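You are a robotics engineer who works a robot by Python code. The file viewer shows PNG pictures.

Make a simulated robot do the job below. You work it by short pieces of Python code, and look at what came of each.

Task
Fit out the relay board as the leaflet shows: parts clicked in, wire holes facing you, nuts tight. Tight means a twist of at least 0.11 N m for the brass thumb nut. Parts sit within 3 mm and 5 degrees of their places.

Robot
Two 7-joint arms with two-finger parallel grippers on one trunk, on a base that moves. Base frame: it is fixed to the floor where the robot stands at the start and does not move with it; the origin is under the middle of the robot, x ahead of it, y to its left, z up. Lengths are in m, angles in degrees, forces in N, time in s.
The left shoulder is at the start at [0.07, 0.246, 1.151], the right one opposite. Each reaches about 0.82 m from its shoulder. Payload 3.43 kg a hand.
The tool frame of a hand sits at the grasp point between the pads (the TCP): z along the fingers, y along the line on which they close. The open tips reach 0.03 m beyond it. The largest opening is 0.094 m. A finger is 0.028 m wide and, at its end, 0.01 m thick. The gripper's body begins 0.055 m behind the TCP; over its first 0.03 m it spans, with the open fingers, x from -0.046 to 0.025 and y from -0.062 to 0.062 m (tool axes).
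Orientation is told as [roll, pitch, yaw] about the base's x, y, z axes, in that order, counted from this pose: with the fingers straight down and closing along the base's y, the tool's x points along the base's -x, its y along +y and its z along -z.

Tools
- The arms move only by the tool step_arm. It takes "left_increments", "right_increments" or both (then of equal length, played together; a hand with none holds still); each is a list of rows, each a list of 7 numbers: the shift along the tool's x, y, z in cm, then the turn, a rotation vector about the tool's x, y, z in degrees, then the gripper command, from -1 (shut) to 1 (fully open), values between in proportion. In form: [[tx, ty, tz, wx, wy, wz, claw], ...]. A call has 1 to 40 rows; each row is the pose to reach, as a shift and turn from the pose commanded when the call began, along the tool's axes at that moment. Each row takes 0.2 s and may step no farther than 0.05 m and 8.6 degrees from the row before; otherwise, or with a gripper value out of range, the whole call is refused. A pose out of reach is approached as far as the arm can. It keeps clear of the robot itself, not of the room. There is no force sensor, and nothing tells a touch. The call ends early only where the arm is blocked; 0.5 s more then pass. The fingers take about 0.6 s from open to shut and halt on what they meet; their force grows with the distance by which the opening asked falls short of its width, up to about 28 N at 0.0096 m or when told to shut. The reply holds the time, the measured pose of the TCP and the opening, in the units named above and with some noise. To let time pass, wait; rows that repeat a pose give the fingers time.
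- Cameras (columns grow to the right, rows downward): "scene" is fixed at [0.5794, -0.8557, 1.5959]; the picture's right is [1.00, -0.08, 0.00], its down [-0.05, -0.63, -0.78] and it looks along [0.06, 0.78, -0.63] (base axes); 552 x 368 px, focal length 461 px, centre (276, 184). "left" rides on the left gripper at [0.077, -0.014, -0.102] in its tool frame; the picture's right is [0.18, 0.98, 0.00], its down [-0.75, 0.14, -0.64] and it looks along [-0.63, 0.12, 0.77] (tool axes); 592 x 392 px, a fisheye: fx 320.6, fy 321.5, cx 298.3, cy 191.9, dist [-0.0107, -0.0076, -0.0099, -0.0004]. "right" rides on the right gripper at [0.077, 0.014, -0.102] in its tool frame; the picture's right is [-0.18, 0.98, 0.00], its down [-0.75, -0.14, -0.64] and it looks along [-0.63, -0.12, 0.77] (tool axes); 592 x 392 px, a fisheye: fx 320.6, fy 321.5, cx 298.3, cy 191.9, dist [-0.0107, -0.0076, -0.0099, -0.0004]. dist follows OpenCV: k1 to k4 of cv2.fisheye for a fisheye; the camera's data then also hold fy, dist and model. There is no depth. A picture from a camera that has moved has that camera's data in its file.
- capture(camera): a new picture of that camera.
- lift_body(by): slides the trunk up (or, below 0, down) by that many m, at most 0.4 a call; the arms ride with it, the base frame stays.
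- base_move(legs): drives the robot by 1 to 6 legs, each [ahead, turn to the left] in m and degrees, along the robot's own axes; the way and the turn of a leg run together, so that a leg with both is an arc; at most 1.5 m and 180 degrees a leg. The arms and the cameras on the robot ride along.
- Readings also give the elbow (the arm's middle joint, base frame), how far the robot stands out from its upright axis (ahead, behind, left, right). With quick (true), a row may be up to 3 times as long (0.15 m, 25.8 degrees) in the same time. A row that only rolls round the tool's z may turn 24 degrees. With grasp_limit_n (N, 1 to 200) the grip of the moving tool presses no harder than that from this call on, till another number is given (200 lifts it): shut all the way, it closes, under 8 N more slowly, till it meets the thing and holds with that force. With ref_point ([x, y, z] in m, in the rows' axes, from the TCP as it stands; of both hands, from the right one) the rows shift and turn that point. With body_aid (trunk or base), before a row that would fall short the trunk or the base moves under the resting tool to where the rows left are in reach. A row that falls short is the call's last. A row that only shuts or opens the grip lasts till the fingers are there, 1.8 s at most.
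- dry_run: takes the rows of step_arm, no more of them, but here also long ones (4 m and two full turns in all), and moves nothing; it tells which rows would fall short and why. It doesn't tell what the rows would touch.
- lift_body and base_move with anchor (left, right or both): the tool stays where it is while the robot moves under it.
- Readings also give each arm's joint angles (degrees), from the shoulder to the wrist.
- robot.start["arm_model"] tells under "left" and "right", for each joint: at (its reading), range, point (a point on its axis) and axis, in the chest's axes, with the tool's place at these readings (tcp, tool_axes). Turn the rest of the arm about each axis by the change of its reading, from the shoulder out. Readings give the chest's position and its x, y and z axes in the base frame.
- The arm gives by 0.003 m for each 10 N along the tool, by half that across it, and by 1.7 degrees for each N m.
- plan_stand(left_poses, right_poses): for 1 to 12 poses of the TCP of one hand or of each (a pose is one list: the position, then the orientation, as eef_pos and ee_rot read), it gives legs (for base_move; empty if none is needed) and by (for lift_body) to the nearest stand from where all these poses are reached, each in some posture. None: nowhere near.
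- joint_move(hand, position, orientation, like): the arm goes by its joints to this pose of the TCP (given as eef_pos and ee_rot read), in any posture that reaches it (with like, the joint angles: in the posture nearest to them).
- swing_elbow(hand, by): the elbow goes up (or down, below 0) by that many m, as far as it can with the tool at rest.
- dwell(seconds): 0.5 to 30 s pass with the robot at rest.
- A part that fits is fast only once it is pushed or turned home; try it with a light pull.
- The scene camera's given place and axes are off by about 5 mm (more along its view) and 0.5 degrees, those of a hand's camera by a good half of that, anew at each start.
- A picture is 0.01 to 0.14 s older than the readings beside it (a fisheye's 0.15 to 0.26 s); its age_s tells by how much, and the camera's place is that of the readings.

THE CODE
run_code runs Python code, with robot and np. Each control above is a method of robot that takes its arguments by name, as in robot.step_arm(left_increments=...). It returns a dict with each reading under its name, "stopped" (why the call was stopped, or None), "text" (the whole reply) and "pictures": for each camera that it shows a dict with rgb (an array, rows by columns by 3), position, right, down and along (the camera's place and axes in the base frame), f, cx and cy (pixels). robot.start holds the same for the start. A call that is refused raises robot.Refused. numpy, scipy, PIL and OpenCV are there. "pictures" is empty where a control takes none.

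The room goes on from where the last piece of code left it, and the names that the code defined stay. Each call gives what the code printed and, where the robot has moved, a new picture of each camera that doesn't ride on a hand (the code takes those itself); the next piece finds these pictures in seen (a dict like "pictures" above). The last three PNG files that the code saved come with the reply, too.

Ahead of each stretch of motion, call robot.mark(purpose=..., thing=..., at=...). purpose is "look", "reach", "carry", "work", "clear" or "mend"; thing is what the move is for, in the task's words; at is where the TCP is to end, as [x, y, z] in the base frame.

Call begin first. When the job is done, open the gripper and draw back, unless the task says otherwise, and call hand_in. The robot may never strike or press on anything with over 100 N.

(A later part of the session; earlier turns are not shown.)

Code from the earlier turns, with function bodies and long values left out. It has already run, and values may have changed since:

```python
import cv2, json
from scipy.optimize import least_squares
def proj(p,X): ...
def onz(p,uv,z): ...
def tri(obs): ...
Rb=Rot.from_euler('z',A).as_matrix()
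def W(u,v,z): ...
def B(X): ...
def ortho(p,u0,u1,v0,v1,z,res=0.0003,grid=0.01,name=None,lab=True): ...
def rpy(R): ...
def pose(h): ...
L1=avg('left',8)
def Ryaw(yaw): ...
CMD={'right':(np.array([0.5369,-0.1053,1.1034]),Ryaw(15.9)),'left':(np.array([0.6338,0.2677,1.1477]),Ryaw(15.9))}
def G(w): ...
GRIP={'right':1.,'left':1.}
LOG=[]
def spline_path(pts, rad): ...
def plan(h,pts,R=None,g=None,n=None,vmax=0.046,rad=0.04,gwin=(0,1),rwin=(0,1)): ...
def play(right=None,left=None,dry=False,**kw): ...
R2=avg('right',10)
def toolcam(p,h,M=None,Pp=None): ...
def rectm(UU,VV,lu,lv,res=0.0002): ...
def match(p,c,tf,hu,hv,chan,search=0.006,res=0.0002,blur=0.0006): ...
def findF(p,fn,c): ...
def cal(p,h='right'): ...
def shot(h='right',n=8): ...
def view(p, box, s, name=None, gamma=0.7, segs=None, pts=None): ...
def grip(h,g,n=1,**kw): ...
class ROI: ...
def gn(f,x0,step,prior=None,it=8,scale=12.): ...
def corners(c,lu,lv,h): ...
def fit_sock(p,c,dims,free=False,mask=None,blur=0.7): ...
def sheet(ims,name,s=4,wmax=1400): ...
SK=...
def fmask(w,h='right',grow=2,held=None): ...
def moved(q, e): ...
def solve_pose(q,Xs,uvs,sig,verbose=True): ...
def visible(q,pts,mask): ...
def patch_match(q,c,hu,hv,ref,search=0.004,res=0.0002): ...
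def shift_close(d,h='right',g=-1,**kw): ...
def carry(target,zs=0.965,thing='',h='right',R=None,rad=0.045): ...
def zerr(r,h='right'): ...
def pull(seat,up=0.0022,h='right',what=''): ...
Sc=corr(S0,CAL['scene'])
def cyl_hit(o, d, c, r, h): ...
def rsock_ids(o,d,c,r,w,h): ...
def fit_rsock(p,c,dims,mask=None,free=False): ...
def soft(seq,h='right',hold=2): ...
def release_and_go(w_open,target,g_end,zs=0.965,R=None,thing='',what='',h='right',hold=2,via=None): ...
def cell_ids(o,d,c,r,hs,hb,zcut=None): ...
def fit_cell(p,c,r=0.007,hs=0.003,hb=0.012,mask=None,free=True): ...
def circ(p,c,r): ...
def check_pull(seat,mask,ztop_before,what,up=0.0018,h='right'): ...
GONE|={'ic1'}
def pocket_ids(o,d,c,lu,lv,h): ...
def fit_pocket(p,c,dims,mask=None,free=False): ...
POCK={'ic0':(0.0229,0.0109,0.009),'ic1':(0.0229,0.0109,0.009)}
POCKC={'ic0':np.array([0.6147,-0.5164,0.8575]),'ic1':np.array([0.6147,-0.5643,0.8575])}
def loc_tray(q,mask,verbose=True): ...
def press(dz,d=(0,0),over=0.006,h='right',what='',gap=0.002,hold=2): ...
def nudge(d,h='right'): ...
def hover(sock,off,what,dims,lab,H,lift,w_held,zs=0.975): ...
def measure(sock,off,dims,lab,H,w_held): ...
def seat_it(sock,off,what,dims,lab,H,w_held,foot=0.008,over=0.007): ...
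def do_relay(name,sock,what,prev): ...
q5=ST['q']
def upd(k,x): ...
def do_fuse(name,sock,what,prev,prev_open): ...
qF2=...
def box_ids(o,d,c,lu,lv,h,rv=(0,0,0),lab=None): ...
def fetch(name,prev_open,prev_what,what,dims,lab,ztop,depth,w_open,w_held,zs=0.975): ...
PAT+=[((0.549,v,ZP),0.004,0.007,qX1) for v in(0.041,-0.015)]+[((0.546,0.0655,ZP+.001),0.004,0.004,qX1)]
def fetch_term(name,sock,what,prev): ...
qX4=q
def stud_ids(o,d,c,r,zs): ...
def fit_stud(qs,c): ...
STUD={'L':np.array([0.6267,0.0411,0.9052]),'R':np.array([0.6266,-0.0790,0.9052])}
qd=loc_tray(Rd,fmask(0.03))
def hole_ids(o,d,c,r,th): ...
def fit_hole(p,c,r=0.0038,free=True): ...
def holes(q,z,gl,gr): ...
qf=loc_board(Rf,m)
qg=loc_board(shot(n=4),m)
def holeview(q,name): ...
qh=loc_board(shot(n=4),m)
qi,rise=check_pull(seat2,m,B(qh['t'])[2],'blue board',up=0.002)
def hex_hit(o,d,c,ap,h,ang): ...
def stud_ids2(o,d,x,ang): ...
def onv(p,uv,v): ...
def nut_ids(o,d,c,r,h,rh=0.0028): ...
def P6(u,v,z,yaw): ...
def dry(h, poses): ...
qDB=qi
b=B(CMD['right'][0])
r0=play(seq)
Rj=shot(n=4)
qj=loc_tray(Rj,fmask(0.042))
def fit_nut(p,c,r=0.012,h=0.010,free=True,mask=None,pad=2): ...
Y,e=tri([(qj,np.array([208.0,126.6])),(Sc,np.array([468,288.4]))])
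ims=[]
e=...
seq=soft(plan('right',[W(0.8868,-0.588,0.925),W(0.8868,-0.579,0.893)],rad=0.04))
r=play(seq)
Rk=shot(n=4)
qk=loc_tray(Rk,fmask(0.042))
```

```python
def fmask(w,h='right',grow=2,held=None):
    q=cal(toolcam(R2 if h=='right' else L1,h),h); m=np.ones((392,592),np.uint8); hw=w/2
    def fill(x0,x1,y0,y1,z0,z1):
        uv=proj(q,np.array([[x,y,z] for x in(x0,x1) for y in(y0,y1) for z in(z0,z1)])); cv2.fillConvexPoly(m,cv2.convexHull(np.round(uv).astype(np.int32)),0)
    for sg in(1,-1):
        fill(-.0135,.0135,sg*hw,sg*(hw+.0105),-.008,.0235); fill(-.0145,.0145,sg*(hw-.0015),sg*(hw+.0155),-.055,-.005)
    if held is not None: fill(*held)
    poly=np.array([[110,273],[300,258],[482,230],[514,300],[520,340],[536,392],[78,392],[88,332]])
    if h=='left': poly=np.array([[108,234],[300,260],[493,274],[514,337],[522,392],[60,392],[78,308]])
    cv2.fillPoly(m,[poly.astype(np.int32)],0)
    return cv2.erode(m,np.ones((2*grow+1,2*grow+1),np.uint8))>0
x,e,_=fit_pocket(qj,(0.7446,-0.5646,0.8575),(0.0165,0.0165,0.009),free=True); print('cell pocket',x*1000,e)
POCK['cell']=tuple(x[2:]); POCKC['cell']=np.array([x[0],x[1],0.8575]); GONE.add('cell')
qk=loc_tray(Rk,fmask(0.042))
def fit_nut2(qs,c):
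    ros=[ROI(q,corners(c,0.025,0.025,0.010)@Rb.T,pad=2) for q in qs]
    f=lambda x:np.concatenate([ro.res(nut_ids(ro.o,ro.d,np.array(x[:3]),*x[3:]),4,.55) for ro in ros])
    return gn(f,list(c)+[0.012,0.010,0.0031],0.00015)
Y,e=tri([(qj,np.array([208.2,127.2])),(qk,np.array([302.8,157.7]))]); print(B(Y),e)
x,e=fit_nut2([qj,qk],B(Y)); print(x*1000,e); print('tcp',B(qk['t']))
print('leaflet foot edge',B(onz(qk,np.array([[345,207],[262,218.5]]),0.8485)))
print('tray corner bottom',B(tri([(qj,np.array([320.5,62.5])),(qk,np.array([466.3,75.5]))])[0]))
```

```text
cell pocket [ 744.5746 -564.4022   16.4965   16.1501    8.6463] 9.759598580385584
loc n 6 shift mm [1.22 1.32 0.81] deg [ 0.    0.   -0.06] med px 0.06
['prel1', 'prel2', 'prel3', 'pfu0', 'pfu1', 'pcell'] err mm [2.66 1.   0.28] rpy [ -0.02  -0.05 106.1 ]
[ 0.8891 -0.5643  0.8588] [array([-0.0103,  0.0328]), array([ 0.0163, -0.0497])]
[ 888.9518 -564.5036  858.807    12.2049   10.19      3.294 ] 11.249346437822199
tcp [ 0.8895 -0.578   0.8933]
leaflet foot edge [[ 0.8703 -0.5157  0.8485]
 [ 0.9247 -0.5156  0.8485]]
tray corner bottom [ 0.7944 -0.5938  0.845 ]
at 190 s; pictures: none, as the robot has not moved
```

```python
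nutR=np.array([0.8890,-0.5645,0.8587]); RH=0.00325
tgt=np.array([0.8890-0.0004*0,-0.5660,0.8735]); d=tgt-B(qk['t']); t,R=CMD['right']; b=B(t)
robot.mark(purpose='reach',thing='right brass thumb nut',at=W(*tgt).tolist())
r=play(soft(plan('right',[W(*(b+d*[1,0.55,0.8])),W(*(b+d))],n=3,rad=0.01),hold=1))
ql=loc_tray(shot(n=4),fmask(0.042)); x,e,im=fit_nut(ql,nutR,0.0122,0.0102,free=False,mask=fmask(0.042)); o=np.r_[x,nutR[2]]-B(ql['t']); print('nut - tcp',o*1000)
assert abs(o[0])<0.003 and abs(o[1])<0.004
r=grip('right',-1,grasp_limit_n=12)
qm=loc_tray(shot(n=4),fmask(0.027)); x,e,im=fit_nut(qm,nutR,0.0122,0.0102,free=False,mask=fmask(0.0245,grow=0),pad=1); o=np.r_[x,nutR[2]]-B(qm['t']); print('nut - tcp',o*1000,'tool frame',qm['R'].T@(Rb@o)*1000)
view(qm,(215,95,395,225),6,'a.png',gamma=.9,segs=[circ(qm,np.r_[x,nutR[2]],.0122)])
```

```text
right t 191.4 cmd [ 0.8863 -0.567   0.8732] read-cmd mm [ 1.6  1.4 -1.1] rot [-0.1, -0.3, 106.1] w 0.0418
cam tcp - cmd mm [ 1.6  0.7 -1.4] [ -0.08  -0.12 106.13]
loc n 4 shift mm [ 1.23 -0.17  1.07] deg [-0.02 -0.01 -0.06] med px 0.11
['prel1', 'prel2', 'pfu0', 'pcell'] err mm [ 2.93  0.5  -0.38] rpy [ -0.09  -0.11 106.07]
nut - tcp [ -0.5915   2.0943 -14.14  ]
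right t 192.9 cmd [ 0.8863 -0.567   0.8732] read-cmd mm [ 1.9  1.4 -1.1] rot [0.0, -0.3, 106.1] w 0.0241
cam tcp - cmd mm [ 1.9  0.7 -1.4] [ -0.04  -0.15 106.12]
loc n 4 shift mm [-0.1   0.56  0.44] deg [-0.02 -0.01 -0.05] med px 0.09
['prel1', 'prel2', 'pfu0', 'pcell'] err mm [ 1.91  1.16 -1.  ] rpy [ -0.05  -0.13 106.08]
nut - tcp [  0.2607   1.5894 -13.5219] tool frame [-1.5594 -0.2516 13.5256]
at 193 s; pictures: scene, a.png
```

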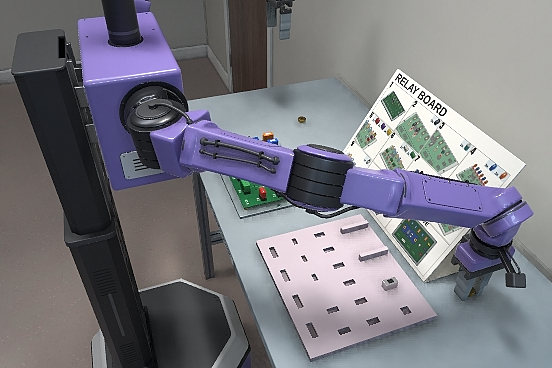

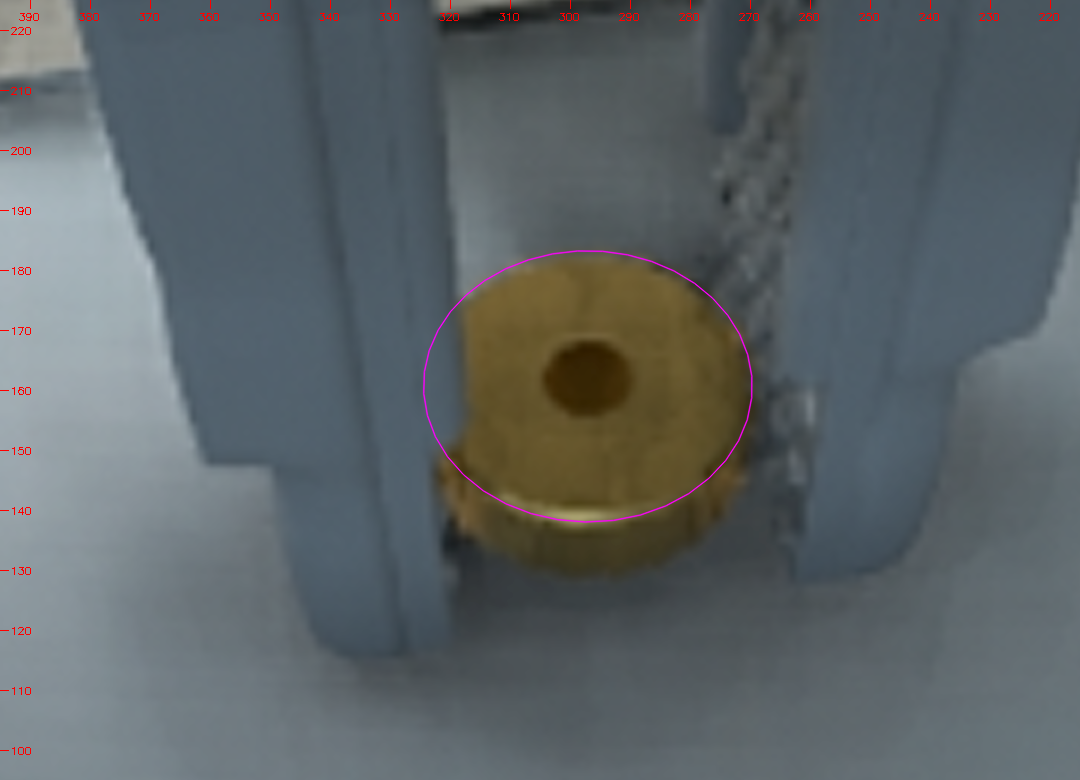

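```python
def yaw_of(R): return rpy(R)[2]
YAW={'right':106.,'left':16.}
def plan_y(h,pts,yaw,g=None,rad=0.04,gwin=(0,1),rwin=(0,1),vmax=0.046,n=None):
    # like plan, but with an unwrapped yaw
    t0,_=CMD[h]; y0=YAW[h]; g0=GRIP[h]; g=g0 if g is None else g
    P_=spline_path([t0]+list(pts),rad); d=np.r_[0,np.cumsum(np.linalg.norm(np.diff(P_,axis=0),axis=1))]; L=d[-1]
    def prof(n):
        k=np.arange(n)+0.5; w=np.minimum(1,np.minimum(k,n-k)/2.2); return np.cumsum(w)/w.sum()
    win=lambda s,w: np.clip((s-w[0])/(w[1]-w[0]),0,1)
    if n is None:
        n=1
        while True:
            s=np.r_[0,prof(n)]
            if np.diff(s).max()*L<=vmax and np.diff(win(s,rwin)).max()*abs(yaw-y0)<=8.45: break
            n+=1
    return [(np.array([np.interp(s*L,d,P_[:,j]) for j in range(3)]),Ryaw(y0+(yaw-y0)*win(s,rwin)),g0+(g-g0)*win(s,gwin)) for s in prof(n)]
oN=np.array([-0.0017,-0.0003,0.0137]); ZDB=0.8922
yawS=256.; Rs=Ryaw(yawS); b=B(CMD['right'][0])
tgt=STUD['R']+[0,0,0.0102+0.004]-B(Rs@oN)-np.array([0.0015,0.001,-0.0007])
seq=soft(plan_y('right',[W(b[0],b[1]-0.02,0.91),W(0.80,-0.585,0.975),W(tgt[0],tgt[1],0.98),W(*tgt)],yawS,rad=0.045,rwin=(0.17,0.95)))
print(len(seq),play(seq,dry=True))
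stroke=[[0,0,0,0,0,0,0]]
print(dry('right',[(b[0],b[1]-0.02,0.91,106),(0.80,-0.585,0.975,106),(0.71,-0.33,0.98,185),(tgt[0],tgt[1],0.98,256),(*tgt,256),(*tgt,156),(*tgt,56),(*tgt,-44),(*tgt,-60)]))
```

```text
28 every row is in reach
every row is in reach
at 193 s; pictures: scene
```

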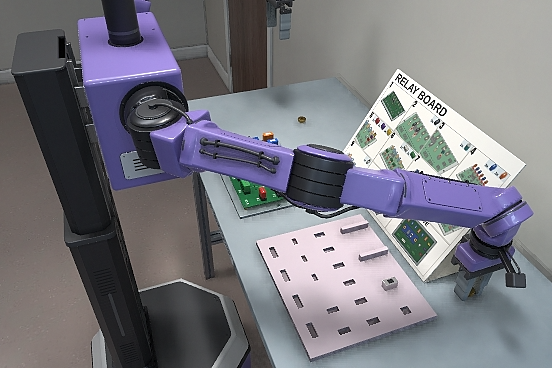

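```python
robot.mark(purpose='carry',thing='right brass thumb nut to its stud',at=W(*tgt).tolist())
r=play(seq); YAW['right']=yawS; print(r['right_joint angles'],r['text'].split('\n')[11])
# chips on the blue board as landmarks
a,b_,info,_=(None,)*4
ortho(qDB,0.59,0.67,-0.10,0.06,ZDB+0.001,res=0.00015,name='b.png')
Rn=shot(n=4); view(Rn,(0,0,592,392),2,'a.png',gamma=.9)
```

```text
right t 198.6 cmd [ 0.6262 -0.0787  0.9338] read-cmd mm [ 1.6  2.  -0.4] rot [0.0, 0.1, -103.9] w 0.024
[105.7, 31.4, 72.2, 129.7, -59.8, -88.2, -118.7] right joints allow a turn about the tool's z of: [360.0, -60.0]
cam tcp - cmd mm [ 0.9  1.8 -0.2] [   0.06    0.21 -103.85]
at 199 s; pictures: scene, b.png, a.png
```

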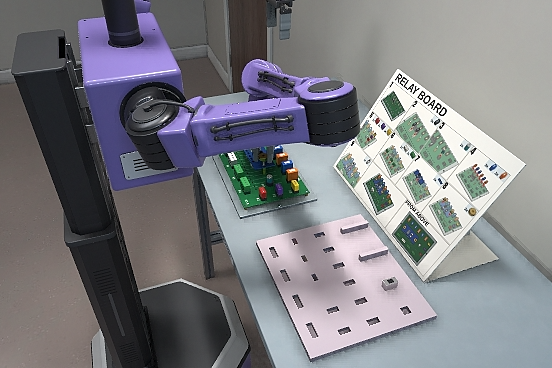

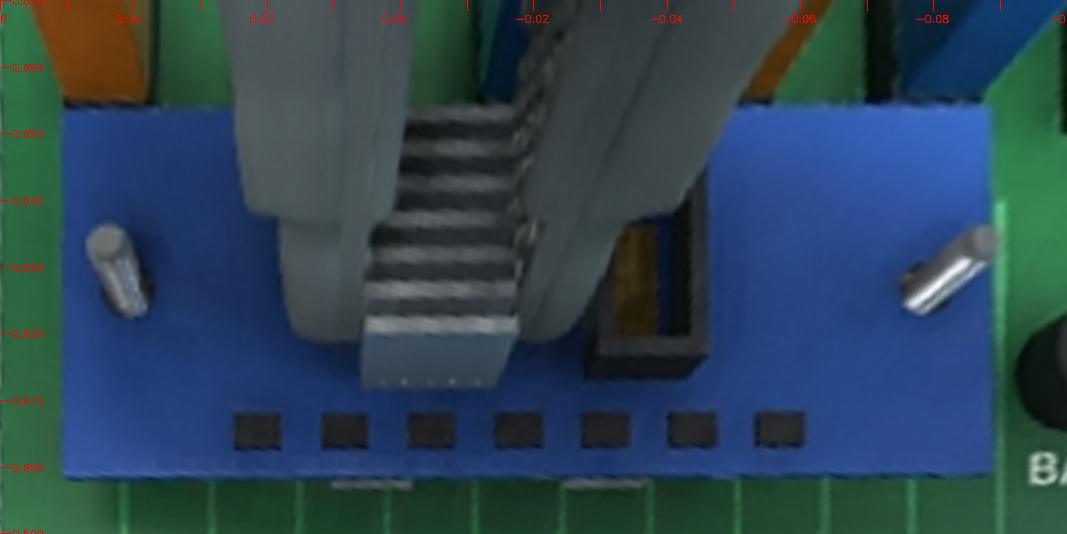

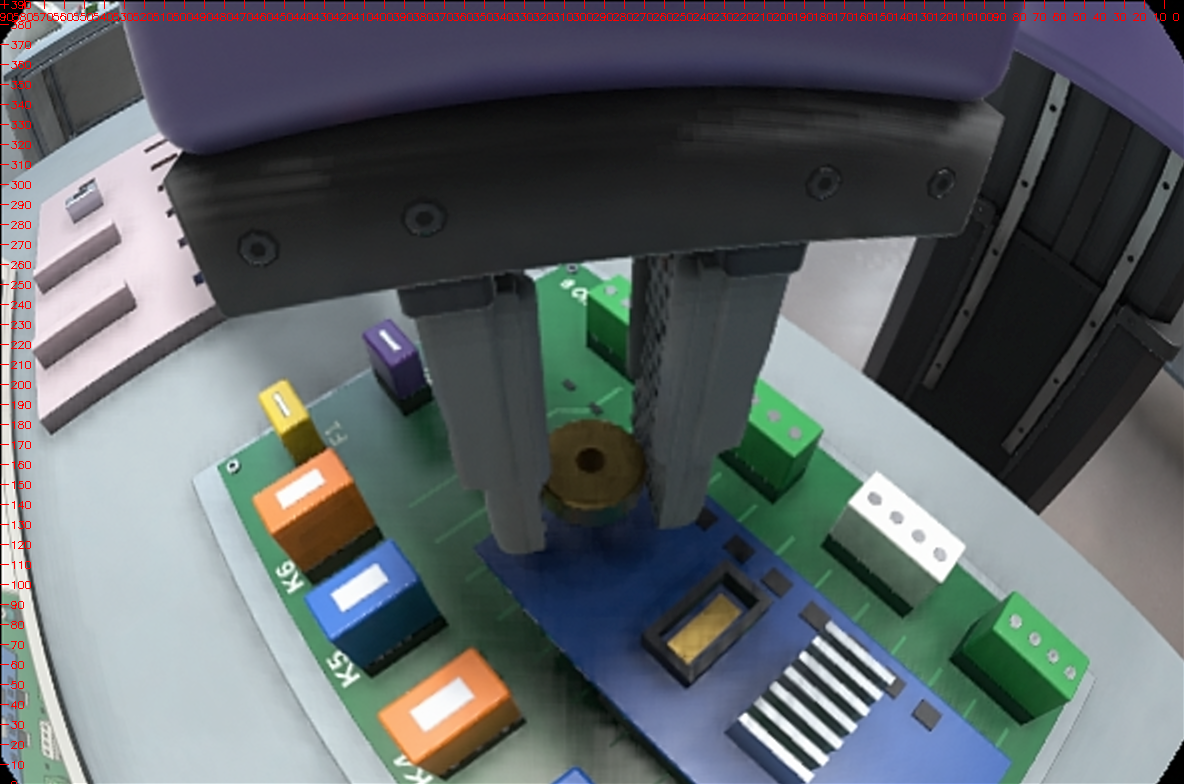

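```python
ZL=0.8978
LM=[]  # (name, xyz, finder, hu, hv)
def f_rel(q,c): return findF(q,'rel',c)
def f_te(q,c): return findF(q,'te0',c)
def f_tw(q,c): return findF(q,'te3',c)
def f_chip(q,c): return match(q,c,lambda u,v:rectm(u,v,0.005,0.007),0.0042,0.0055,lambda im:-im[...,2],search=0.004)
cand=[(f'K{i}',np.r_[SK[f'K{i}'][0][:2],ZL],f_rel,.0105,.006) for i in range(1,7)]
cand+=[(f'X{i}',np.r_[SK[f'X{i}'][0][0]+0.0011,SK[f'X{i}'][0][1],0.8906],f_tw if i==2 else f_te,.004,.0166) for i in range(1,5)]
cand+=[(f'c{i}',np.array([0.6053,0.0212-0.01303*i,ZDB+0.0011]),f_chip,.0042,.0055) for i in range(7)]
refs={'qDB':(qDB,fmask(0.02)),'qh':(qh,fmask(0.02)),'q5':(q5,fmask(0.0142)),'qX4':(qX4,fmask(0.035)),'qF2':(qF2,fmask(0.021))}
LMK={}
for nm,c,fd,hu,hv in cand:
    ys=[]
    for rn,(q,mk) in refs.items():
        if nm[0]=='c' and rn not in('qDB','qh'): continue
        if nm[0]=='X' and rn in('q5','qF2'): continue
        if (nm,rn) in(('K6','q5'),('K5','q5'),('X4','qX4')): continue
        if visible(q,corners(c,2*hu,2*hv,0),mk).all():
            Y,sc=fd(q,c)
            if sc>0.85: ys.append((rn,Y))
    print(nm,[(rn,np.round((Y-c)[:2]*1000,2).tolist()) for rn,Y in ys])
    if ys: LMK[nm]=(np.mean([Y for _,Y in ys],0),fd,hu,hv)
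x,e,_=fit_sock(qDB,(0.6268,-0.037,ZDB+0.008),(0.0276,0.0156,0.0026,0.008),mask=fmask(0.02),blur=.55,free=True); print('module socket',x*1000,e)
x,e,_=fit_sock(Rn,(0.6268,-0.036,ZDB+0.008),(0.0276,0.0156,0.0026,0.008),blur=.55,free=True); print('module socket now',x*1000,e)
def loc2(q,mask,verbose=True,socks=(),show=False):
    q0=q
    for it in range(2):
        Xs=[];uvs=[];sg=[];nm=[]
        for i,(c,hu,hv,ref) in enumerate(PAT):
            if c[2]>0.87 or (0.598<c[0]<0.657 and -0.091<c[1]<0.053): continue
            if visible(q,corners(c,2*hu,2*hv,0),mask).all():
                Y,sc=patch_match(q,c,hu,hv,ref,search=0.004 if it==0 else 0.0015)
                if sc>0.88: Xs.append(c); uvs.append(proj(q,Rb@Y)); sg.append(0.3); nm.append(f'p{i}')
        for k,(c,fd,hu,hv) in LMK.items():
            if visible(q,corners(c,2*hu,2*hv,0),mask).all():
                Y,sc=fd(q,c)
                if sc>0.85 and np.abs(Y-c).max()<(0.004 if it==0 else 0.0015): Xs.append(c); uvs.append(proj(q,Rb@Y)); sg.append(0.3); nm.append(k)
        if it==1:
          for k in socks:
            if visible(q,corners(SK[k][0],*SK[k][1][:2],0),mask).mean()>=0.75:
                x,e,_=fit_sock(q,*SK[k],mask=mask,blur=0.55); Xs.append(SK[k][0]); uvs.append(proj(q,W(x[0],x[1],SK[k][0][2]))); sg.append(0.3); nm.append(k)
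        q=solve_pose(q0,Xs,uvs,sg,verbose and it==1)
    q['err']=B(q['t'])-B(q['cmd'][0]); q['obs']=(nm,np.array(Xs),np.array(uvs))
    if show:
        for n_,c,uv in zip(nm,Xs,uvs): print('  ',n_,np.round((B(onz(q,uv,c[2]))-c)[:2]*1000,2),end=';')
        print()
    if verbose: print('true tcp',B(q['t']),'err mm',np.round(q['err']*1000,2),'rpy',np.round(rpy(q['R']),2))
    return q
mN=fmask(0.0245,held=(-.015,.012,-.0125,.0125,.012,.025))
qn=loc2(Rn,mN,show=True)
c=B(qn['t']+qn['R']@oN); x,e,im=fit_nut(qn,c,0.0122,0.0102,free=False,mask=fmask(0.0245,grow=0),pad=1)
print('nut-stud by offset',(c-STUD['R'])*1000,'by fit',(x-STUD['R'][:2])*1000)
```

```text
K1 [('qDB', [-0.51, -0.13]), ('qh', [-0.61, -0.01]), ('q5', [-0.55, -0.08]), ('qX4', [-0.98, -0.41])]
K2 [('q5', [0.11, -0.1])]
K3 [('q5', [-0.44, -0.21]), ('qF2', [-0.74, -0.55])]
K4 [('q5', [-0.02, -0.04]), ('qF2', [-0.21, -0.24])]
K5 [('qDB', [-0.17, 0.32]), ('qh', [-0.09, 0.36])]
K6 [('qDB', [-0.54, 0.51]), ('qh', [-0.42, 0.48])]
X1 []
X2 [('qX4', [0.32, 0.48])]
X3 [('qDB', [-0.09, -0.74]), ('qh', [-0.11, -0.65])]
X4 [('qDB', [-0.08, -1.02]), ('qh', [-0.07, -1.0])]
c0 [('qDB', [0.03, 0.19]), ('qh', [-0.2, 0.26])]
c1 [('qDB', [0.08, 0.12]), ('qh', [-0.17, 0.22])]
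c2 [('qDB', [0.26, 0.18]), ('qh', [-0.03, 0.35])]
c3 [('qDB', [0.31, 0.21]), ('qh', [0.0, 0.42])]
c4 [('qDB', [0.34, 0.31]), ('qh', [-0.0, 0.57])]
c5 [('qDB', [0.27, 0.33]), ('qh', [-0.05, 0.66])]
c6 [('qDB', [0.26, 0.26]), ('qh', [-0.11, 0.62])]
module socket [627.8384 -36.2747  26.9937  15.618    1.4257   9.8642] 6.341402479435582
module socket now [625.4522 -36.8866  29.8653  16.1022   3.7624   8.4482] 10.473624405562543
loc n 10 shift mm [-0.26  2.45 -0.73] deg [-0.05 -0.65 -0.12] med px 0.61
   p13 [0.49 0.49];   p19 [-0.21  0.06];   p35 [-0.18  0.03];   K4 [0.51 0.85];   K5 [0.27 0.25];   K6 [ 0.13 -0.11];   X2 [-0.21  0.32];   c0 [-0.2  -0.04];   c4 [-0.   -0.36];   c5 [ 0.24 -0.2 ];
true tcp [ 0.6279 -0.0744  0.9323] err mm [ 1.66  4.27 -1.47] rpy [   0.65    0.5  -103.97]
nut-stud by offset [ 0.3597  3.296  13.4149] by fit [0.4858 3.5586]
at 199 s; pictures: none, as the robot has not moved
```

```python
refs={'qDB':(qDB,fmask(0.02)),'qh':(qh,fmask(0.02)),'qf':(qf,fmask(0.02,held=(-0.026,0.033,-0.087,0.057,0.012,0.031))),'qg':(qg,fmask(0.02,held=(-0.026,0.033,-0.087,0.057,0.012,0.031))),'q5':(q5,fmask(0.0142)),'qX4':(qX4,fmask(0.035)),'qF2':(qF2,fmask(0.021))}
def collect(name,q,mk,skip=()):
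    out=[]
    for nm,c,fd,hu,hv in cand:
        if nm in skip or nm[0] in skip: continue
        if visible(q,corners(c,2*hu,2*hv,0),mk).all():
            Y,sc=fd(q,c)
            if sc>0.86 and np.abs(Y-c).max()<0.003: out.append((name,nm,proj(q,Rb@Y)))
    for i,(c,hu,hv,ref) in enumerate(PAT):
        if c[2]>0.87 or (name not in('q5','qX4','qF2') and 0.598<c[0]<0.657 and -0.091<c[1]<0.053): continue
        if visible(q,corners(c,2*hu,2*hv,0),mk).all():
            Y,sc=patch_match(q,c,hu,hv,ref,search=0.003)
            if sc>0.88: out.append((name,f'p{i}',proj(q,Rb@Y)))
    return out
BV={k:v[0] for k,v in refs.items()}; BO=[]
for k,(q,mk) in refs.items():
    BO+=collect(k,q,mk,skip={'q5':('c','X','K5','K6'),'qF2':('c','X'),'qX4':('c','X4'),'qf':('c',),'qg':('c',)}.get(k,()))
BV['n']=Rn; BO+=collect('n',moved(Rn,np.array([0,0.001,0,0,0,0])),mN)
C0={nm:c for nm,c,*_ in cand}; C0.update({f'p{i}':np.array(p[0]) for i,p in enumerate(PAT)})
def bundle2(BV,BO,loose):
    vs=list(BV); fs=sorted({o[1] for o in BO})
    def un(x): return {v:x[6*i:6*i+6] for i,v in enumerate(vs)},{f:x[6*len(vs)+3*i:6*len(vs)+3*i+3] for i,f in enumerate(fs)},x[-5:]
    grp={'K':0,'X':1,'c':2}
    def pos(f,dX,gz):
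        g=grp.get(f[0]); z=gz[g] if g is not None else (gz[3] if int(f[1:])<14 else 0)
        return C0[f]+dX[f]+[0,0,z]
    def res(x):
        E_,dX,gz=un(x); Q={v:moved(BV[v],E_[v]) for v in vs}; r=[]
        for v,f,uv in BO: r+=list((proj(Q[v],Rb@pos(f,dX,gz))-uv)/0.2)
        for v in vs: r+=list(E_[v]/(np.array([.003]*3+[.0015]*3) if v in loose else np.array([.0004]*3+[.001]*3)))
        for f in fs: r+=list(dX[f]/(np.array([.0001,.0001,.00005]) if f[0]=='p' else np.array([.001,.001,.0002])))
        return np.r_[r,gz/0.002]
    so=least_squares(res,np.zeros(6*len(vs)+3*len(fs)+5),loss='cauchy',f_scale=1.5,x_scale=.001); E_,dX,gz=un(so.x)
    Q={v:moved(BV[v],E_[v]) for v in vs}; Pn={f:pos(f,dX,gz) for f in fs}
    for v in vs:
        e=[np.linalg.norm(proj(Q[v],Rb@Pn[f])-uv) for v_,f,uv in BO if v_==v]; print(v,len(e),'med',round(np.median(e),2),np.round(E_[v][:3]*1000,2),np.round(np.degrees(E_[v][3:]),2))
    print('group dz',gz*1000); return Q,Pn
Q,Pn=bundle2(BV,BO,{'n'})
print([(f,np.round(proj(Q['n'],Rb@Pn[f])-uv,1).tolist()) for v,f,uv in BO if v=='n'])
qn=Q['n']; print(B(qn['t'])-B(CMD['right'][0]),rpy(qn['R']))
c=B(qn['t']+qn['R']@oN); x,e,im=fit_nut(qn,c,0.0122,0.0102,free=False,mask=fmask(0.0245,grow=0),pad=1)
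print('nut-stud by offset',(c-STUD['R'])*1000,'by fit',(x-STUD['R'][:2])*1000)
```

```text
qDB 28 med 0.08 [-0.26  0.21 -0.25] [-0.07 -0.06  0.02]
qh 28 med 0.11 [ 0.02 -0.08  0.02] [ 0.02  0.   -0.01]
qf 16 med 0.06 [-0.01 -0.03  0.05] [0.01 0.   0.01]
qg 17 med 0.05 [-0.03  0.04 -0.03] [-0.01 -0.    0.  ]
q5 12 med 0.05 [ 0.02  0.12 -0.05] [-0.04  0.   -0.02]
qX4 10 med 0.08 [-0.02  0.07  0.14] [-0.01  0.02 -0.01]
qF2 17 med 0.18 [ 0.04 -0.06  0.  ] [-0.02  0.01 -0.  ]
n 11 med 0.12 [-0.1   2.26 -0.7 ] [-0.02 -0.71 -0.21]
group dz [-0.4512 -0.0568 -0.5263 -0.1765  0.    ]
[('K4', [-0.0, 0.2]), ('K5', [0.0, 0.2]), ('K6', [0.0, -0.1]), ('X1', [0.0, 0.0]), ('X2', [0.1, 0.0]), ('c0', [0.0, -0.1]), ('c4', [-0.1, -0.5]), ('c5', [-0.1, -0.1]), ('p13', [-0.1, 0.8]), ('p19', [0.0, -0.0]), ('p35', [0.0, -0.0])]
[ 0.0018  0.0042 -0.0015] [   0.6855    0.5523 -104.0562]
nut-stud by offset [ 0.5473  3.2361 13.3614] by fit [0.6752 3.4979]
at 199 s; pictures: none, as the robot has not moved
```

```python
LMK={nm:(Pn[nm],fd,hu,hv) for nm,c,fd,hu,hv in cand if nm in Pn}
def solve_pose(q,Xs,uvs,sig,verbose=True):
    Xs=np.array(Xs)@Rb.T; uvs=np.array(uvs); sig=np.array(sig)[:,None]
    f=lambda e: np.r_[((proj(moved(q,e),Xs)-uvs)/sig).ravel(),e/np.array([.003]*3+[ROTSIG]*3)]
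    so=least_squares(f,np.zeros(6),loss='soft_l1',f_scale=1.5,x_scale=.001)
    r=(proj(moved(q,so.x),Xs)-uvs)
    if verbose: print('loc n',len(Xs),'shift mm',np.round(so.x[:3]*1000,2),'deg',np.round(np.degrees(so.x[3:]),2),'med px',np.round(np.median(np.linalg.norm(r,axis=1)),2))
    return moved(q,so.x)
ROTSIG=0.006
def nut_meas(q,k,o,h='right',w=0.0245):
    c=B(q['t']+q['R']@o); x,e,im=fit_nut(q,c,0.0122,0.0102,free=False,mask=fmask(w,h,grow=0),pad=1)
    d=np.r_[x,c[2]]-STUD[k]; print('nut-stud by offset',np.round((c-STUD[k])*1000,2),'by fit',np.round(d[:2]*1000,2),round(e,1),'| underside above board',round((c[2]-0.0102-ZDB)*1000,2)); return d
robot.mark(purpose='carry',thing='right brass thumb nut to its stud',at=(CMD['right'][0]+Rb@np.array([-0.0005,-0.003,-0.01])).tolist())
r=nudge([-0.0005,-0.003,-0.001])
qo=loc2(shot(n=4),mN,show=True); d=nut_meas(qo,'R',oN)
view(qo,(215,95,395,225),6,'a.png',gamma=.8,segs=[circ(qo,STUD['R'],.0025),circ(qo,STUD['R']+d-[0,0,.0102],.0025)])
```

```text
right t 199.7 cmd [ 0.6257 -0.0817  0.9328] read-cmd mm [ 0.1  1.8 -0.5] rot [0.0, 0.1, -103.9] w 0.024
cam tcp - cmd mm [ 1.5  1.2 -1.8] [   0.05    0.29 -103.78]
loc n 11 shift mm [-0.29  2.93  0.39] deg [-0.2  -0.52 -0.35] med px 0.3
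   p13 [0.49 0.7 ];   p19 [-0.15 -0.08];   p35 [-0.12 -0.13];   K4 [0.04 0.14];   K5 [0.13 0.15];   K6 [ 0.01 -0.08];   X1 [0.01 0.02];   X2 [-0.14  0.13];   c0 [ 0.04 -0.03];   c4 [-0.13 -0.17];   c5 [ 0.05 -0.3 ];
true tcp [ 0.6275 -0.0776  0.9311] err mm [ 1.78  4.08 -1.67] rpy [   0.6     0.38 -104.12]
nut-stud by offset [-0.05  0.09 12.22] by fit [0.21 0.32] 7.1 | underside above board 15.02
at 200 s; pictures: scene, a.png
```

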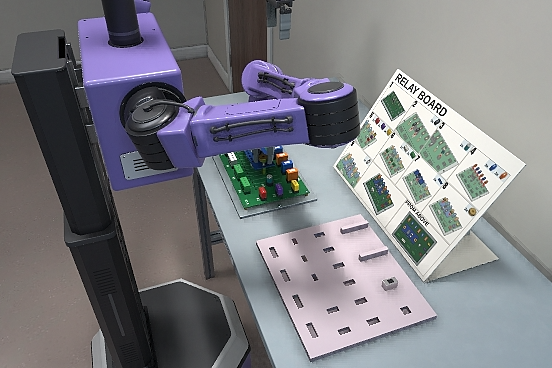

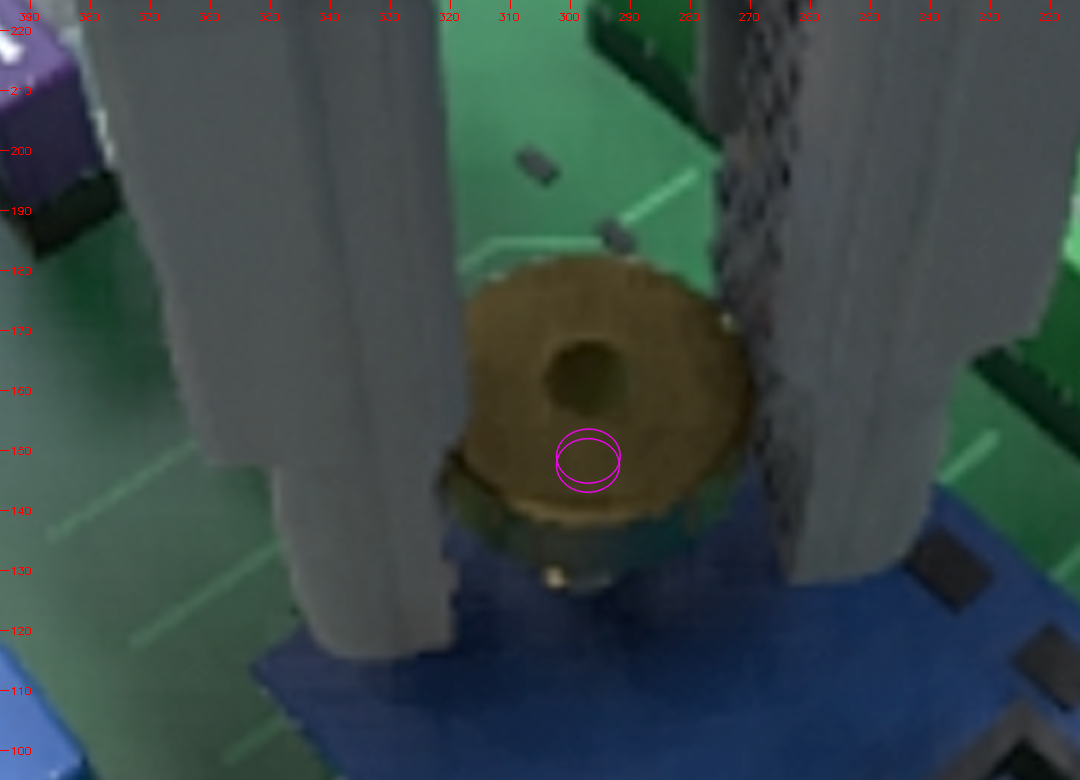

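```python
t,R=CMD['right']
robot.mark(purpose='carry',thing='right brass thumb nut onto its stud',at=(t-[0,0,0.0055]).tolist())
r=play([(t-[0,0,z],R,-1) for z in (0.002,0.004,0.0055,0.0055,0.0055,0.0055)])
qp=loc2(shot(n=4),mN); d=nut_meas(qp,'R',oN)
view(qp,(215,95,395,225),6,'a.png',gamma=.8)
```

```text
right t 200.9 cmd [ 0.6257 -0.0817  0.9273] read-cmd mm [-0.1  1.4  0.7] rot [0.0, 0.2, -103.9] w 0.024
cam tcp - cmd mm [ 1.4  0.9 -1.2] [   0.07    0.4  -103.87]
loc n 9 shift mm [0.42 3.56 0.4 ] deg [-0.39 -0.23 -0.28] med px 0.29
true tcp [ 0.6276 -0.0777  0.9267] err mm [ 1.9   3.98 -0.56] rpy [   0.47    0.18 -104.15]
nut-stud by offset [ 0.01 -0.04  7.83] by fit [0.12 0.43] 6.6 | underside above board 10.63
at 201 s; pictures: scene, a.png
```

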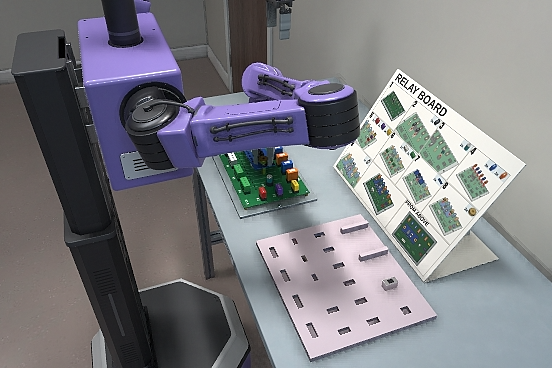

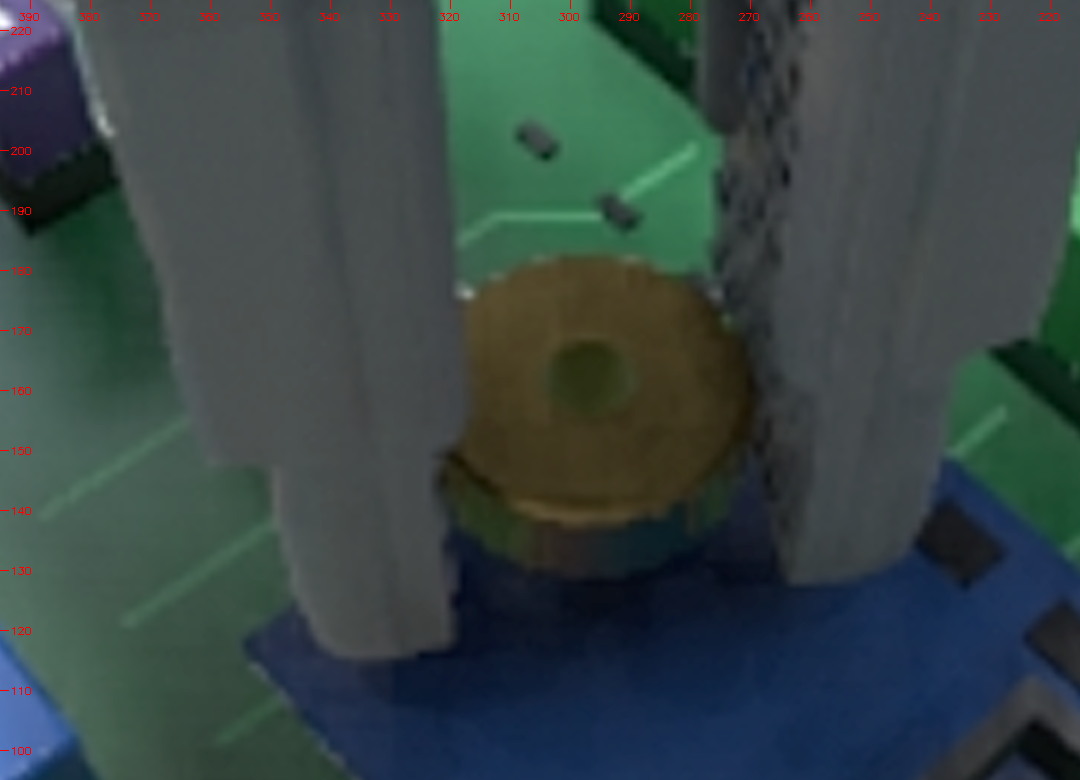

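```python
t,R=CMD['right']
r=play([(t-[0,0,z],R,-1) for z in (0.002,0.003,0.003,0.003)])
qp=loc2(shot(n=4),mN); d=nut_meas(qp,'R',oN)
view(qp,(215,95,395,225),6,'a.png',gamma=.8)
```

```text
right t 201.8 cmd [ 0.6257 -0.0817  0.9243] read-cmd mm [0.  2.5 0.7] rot [0.0, 0.2, -103.9] w 0.0241
cam tcp - cmd mm [0.9 1.3 1.1] [   0.03    0.32 -103.87]
loc n 9 shift mm [ 0.65  3.39 -0.92] deg [-0.31 -0.31 -0.29] med px 0.31
true tcp [ 0.6275 -0.0773  0.9245] err mm [1.76 4.4  0.19] rpy [   0.45    0.21 -104.16]
nut-stud by offset [-0.13  0.39  5.58] by fit [0.38 1.1 ] 7.7 | underside above board 8.38
at 202 s; pictures: scene, a.png
```

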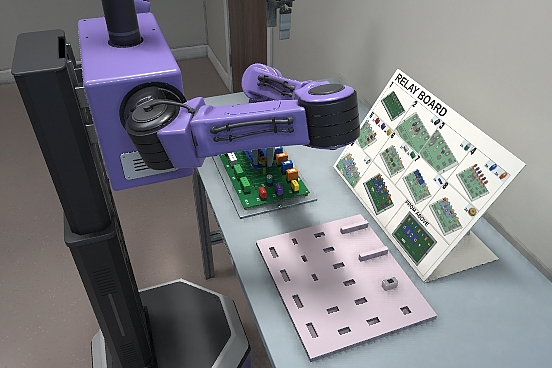

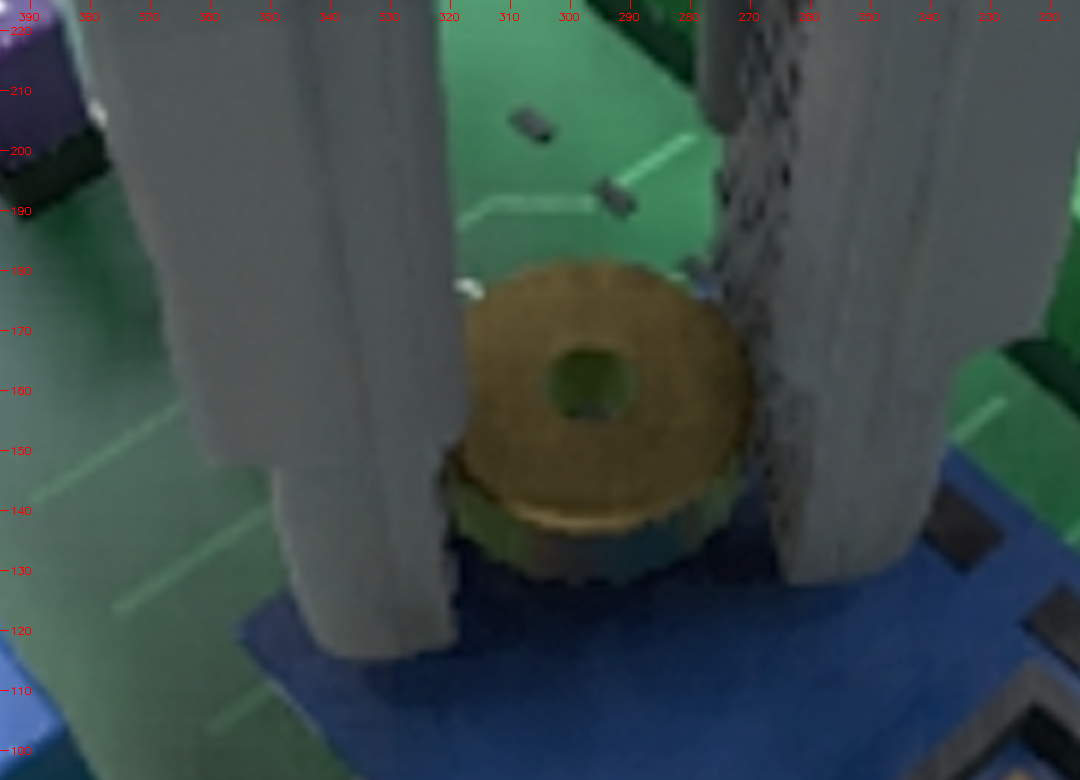

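```python
def roll_rows(h,dyaw,g,dz=0.0,step=23.0,hold=0,t=None):
    t=CMD[h][0] if t is None else t; y0=YAW[h]; n=1
    while True:
        k=np.arange(n)+0.5; w=np.minimum(1,np.minimum(k,n-k)/1.2); s=np.cumsum(w)/w.sum()
        if np.diff(np.r_[0,s]).max()*abs(dyaw)<=step: break
        n+=1
    t2=t-[0,0,dz]; rows=[(t2,Ryaw(y0),g)] if dz else []
    rows+=[(t2,Ryaw(y0+dyaw*a),g) for a in s]; return rows+[rows[-1]]*hold
def turn(h,dyaw,g,dz=0.0,hold=2,**kw):
    r=play(**{h:roll_rows(h,dyaw,g,dz,hold=hold)},**kw); YAW[h]+=dyaw; print('joints',r[h+'_joint angles']); return r
robot.mark(purpose='work',thing='right brass thumb nut: screw on',at=CMD['right'][0].tolist())
r=turn('right',-280,-1,dz=0.0012)
Rq=shot(n=4); qq=loc2(Rq,mN,show=True); d=nut_meas(qq,'R',oN)
view(qq,(215,95,395,225),6,'a.png',gamma=.8); view(qq,(0,0,592,392),2,'b.png',gamma=.9)
```

```text
right t 205.6 cmd [ 0.6257 -0.0817  0.9231] read-cmd mm [0.2 2.1 1.1] rot [0.3, 0.1, -23.9] w 0.024
joints [150.2, -1.6, 38.7, 130.1, -26.9, -34.4, 116.0]
cam tcp - cmd mm [0.5 2.3 0.8] [  0.31   0.17 -23.98]
loc n 14 shift mm [-0.06  1.71 -1.43] deg [-0.13  0.05  0.06] med px 0.33
   p10 [0.12 0.07];   p11 [-0.05  0.13];   p12 [0.12 0.01];   p15 [-0.26 -0.05];   p17 [-0.2  -0.05];   K1 [-0.12  0.06];   K2 [-0.07  0.11];   K3 [0.02 0.2 ];   K4 [ 0.1 -0. ];   X3 [-0.07  0.35];   X4 [-0.19  0.1 ];   c4 [ 0.26 -0.79];   c5 [ 0.5  -0.89];   c6 [ 0.79 -0.6 ];
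true tcp [ 0.6261 -0.0778  0.9226] err mm [ 0.42  3.87 -0.54] rpy [  0.18   0.12 -23.91]
nut-stud by offset [ 0.65 -0.07  3.66] by fit [ 0.33 -0.24] 6.4 | underside above board 6.46
at 206 s; pictures: scene, a.png, b.png
```

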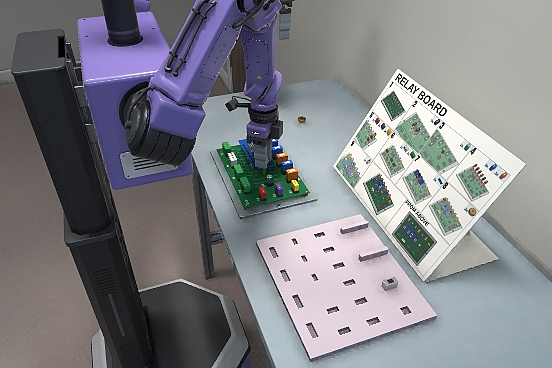

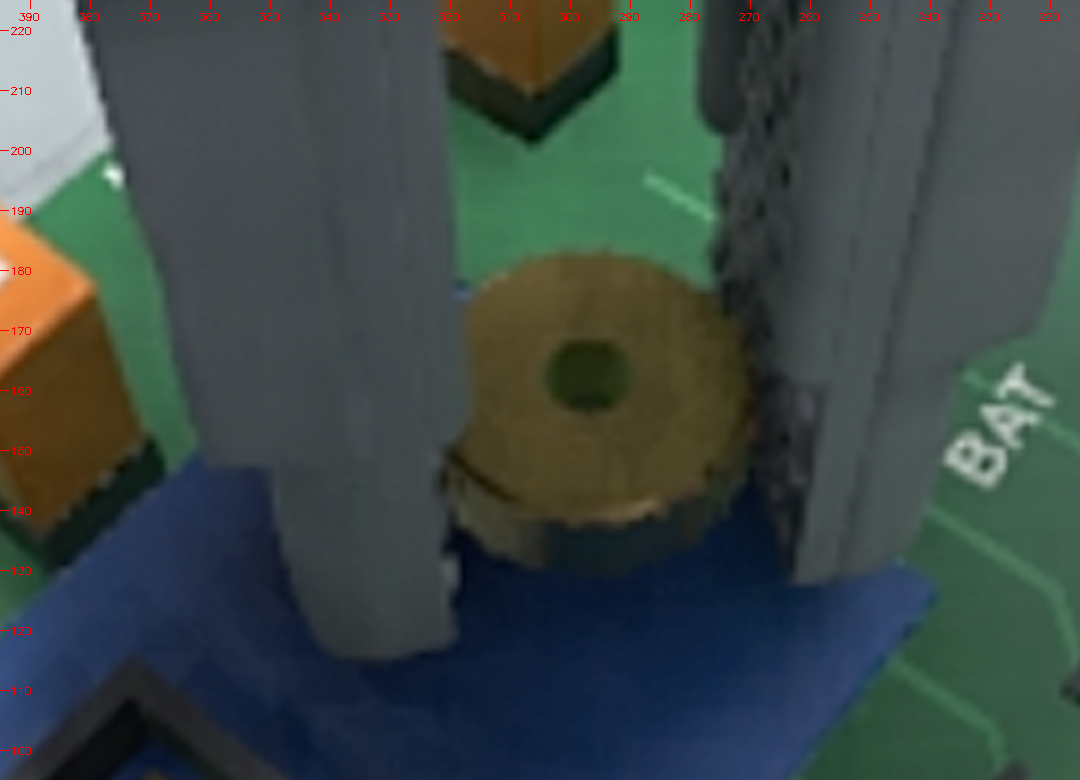

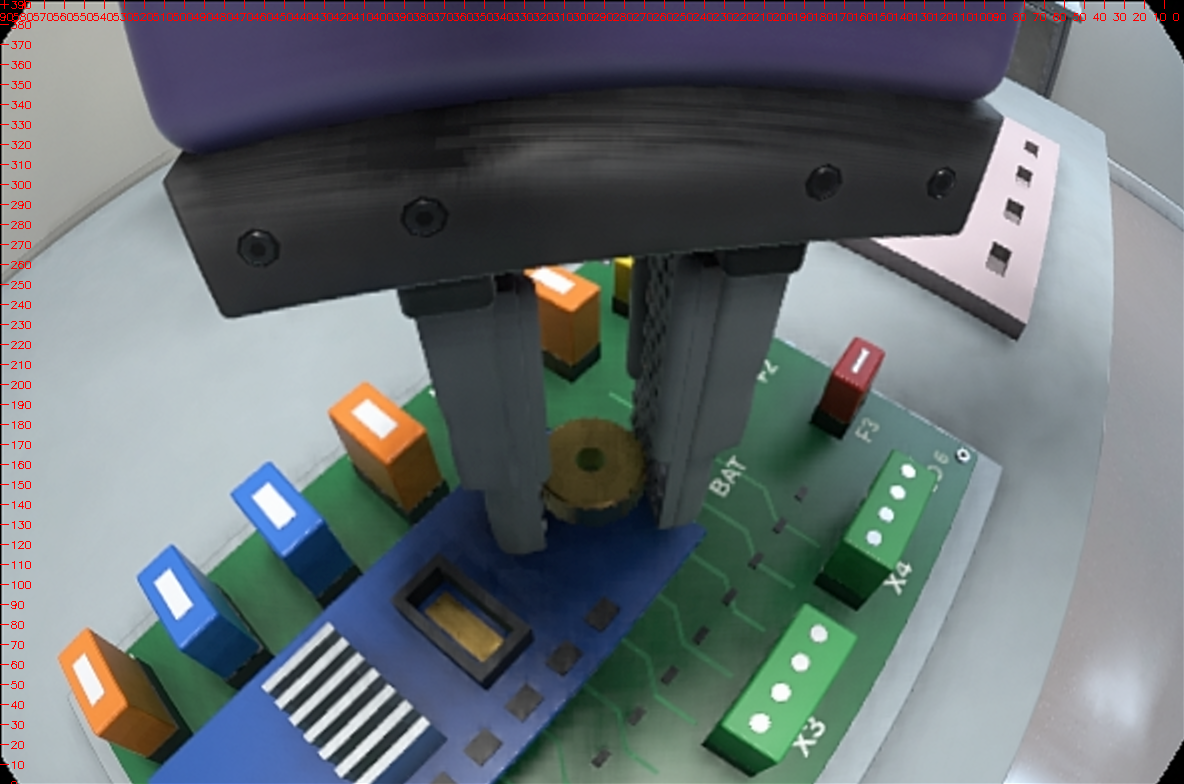

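```python
print([l_ for l_ in LOG[-1]['text'].split('\n') if 'allow' in l_ or 'elbow' in l_])
for k in [k for k in LMK if k[0]=='c']: LMK.pop(k)
qq=loc2(Rq,mN); d=nut_meas(qq,'R',oN)
rows=roll_rows('right',-70,-1,0.002,hold=2); print(play(rows,dry=True))
r=turn('right',-70,-1,dz=0.002)
print([l_ for l_ in LOG[-1]['text'].split('\n') if 'allow' in l_ or 'elbow' in l_])
qr=loc2(shot(n=4),mN,show=True); d=nut_meas(qr,'R',oN)
view(qr,(215,95,395,225),6,'a.png',gamma=.8)
```

```text
['left_elbow: [0.3579, 0.4983, 1.3692]', 'right_elbow: [0.583, -0.0895, 1.3906]', "right joints allow a turn about the tool's z of: [90.0, -340.0]"]
loc n 11 shift mm [ 0.11  0.88 -1.26] deg [0.09 0.13 0.15] med px 0.11
true tcp [ 0.6262 -0.0782  0.9224] err mm [ 0.52  3.53 -0.67] rpy [  0.3    0.33 -23.83]
nut-stud by offset [ 0.73 -0.36  3.52] by fit [ 0.41 -0.52] 6.4 | underside above board 6.32
every row is in reach
right t 207.3 cmd [ 0.6257 -0.0817  0.9211] read-cmd mm [0.  1.1 2.2] rot [0.0, 0.3, -94.0] w 0.024
joints [159.0, -13.2, 35.1, 130.1, 3.7, -29.1, 157.7]
['left_elbow: [0.3574, 0.4993, 1.365]', 'right_elbow: [0.5321, -0.0438, 1.4024]', "right joints allow a turn about the tool's z of: [20.0, -360.0]"]
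cam tcp - cmd mm [2.2 1.8 0.9] [  0.11   0.4  -93.86]
loc n 7 shift mm [-1.38  2.65 -0.82] deg [-0.22 -0.3   0.16] med px 0.28
   p13 [0.29 0.47];   p19 [-0.18 -0.13];   p35 [-0.14 -0.19];   K4 [ 0.11 -0.02];   K5 [0.07 0.17];   K6 [-0.03 -0.01];   X2 [-0.15 -0.16];
true tcp [ 0.6273 -0.0777  0.9213] err mm [1.57 3.97 0.16] rpy [  0.47   0.3  -93.7 ]
nut-stud by offset [-0.05 -0.18  2.35] by fit [-0.65 -0.72] 10.9 | underside above board 5.15
at 207 s; pictures: scene, a.png
```

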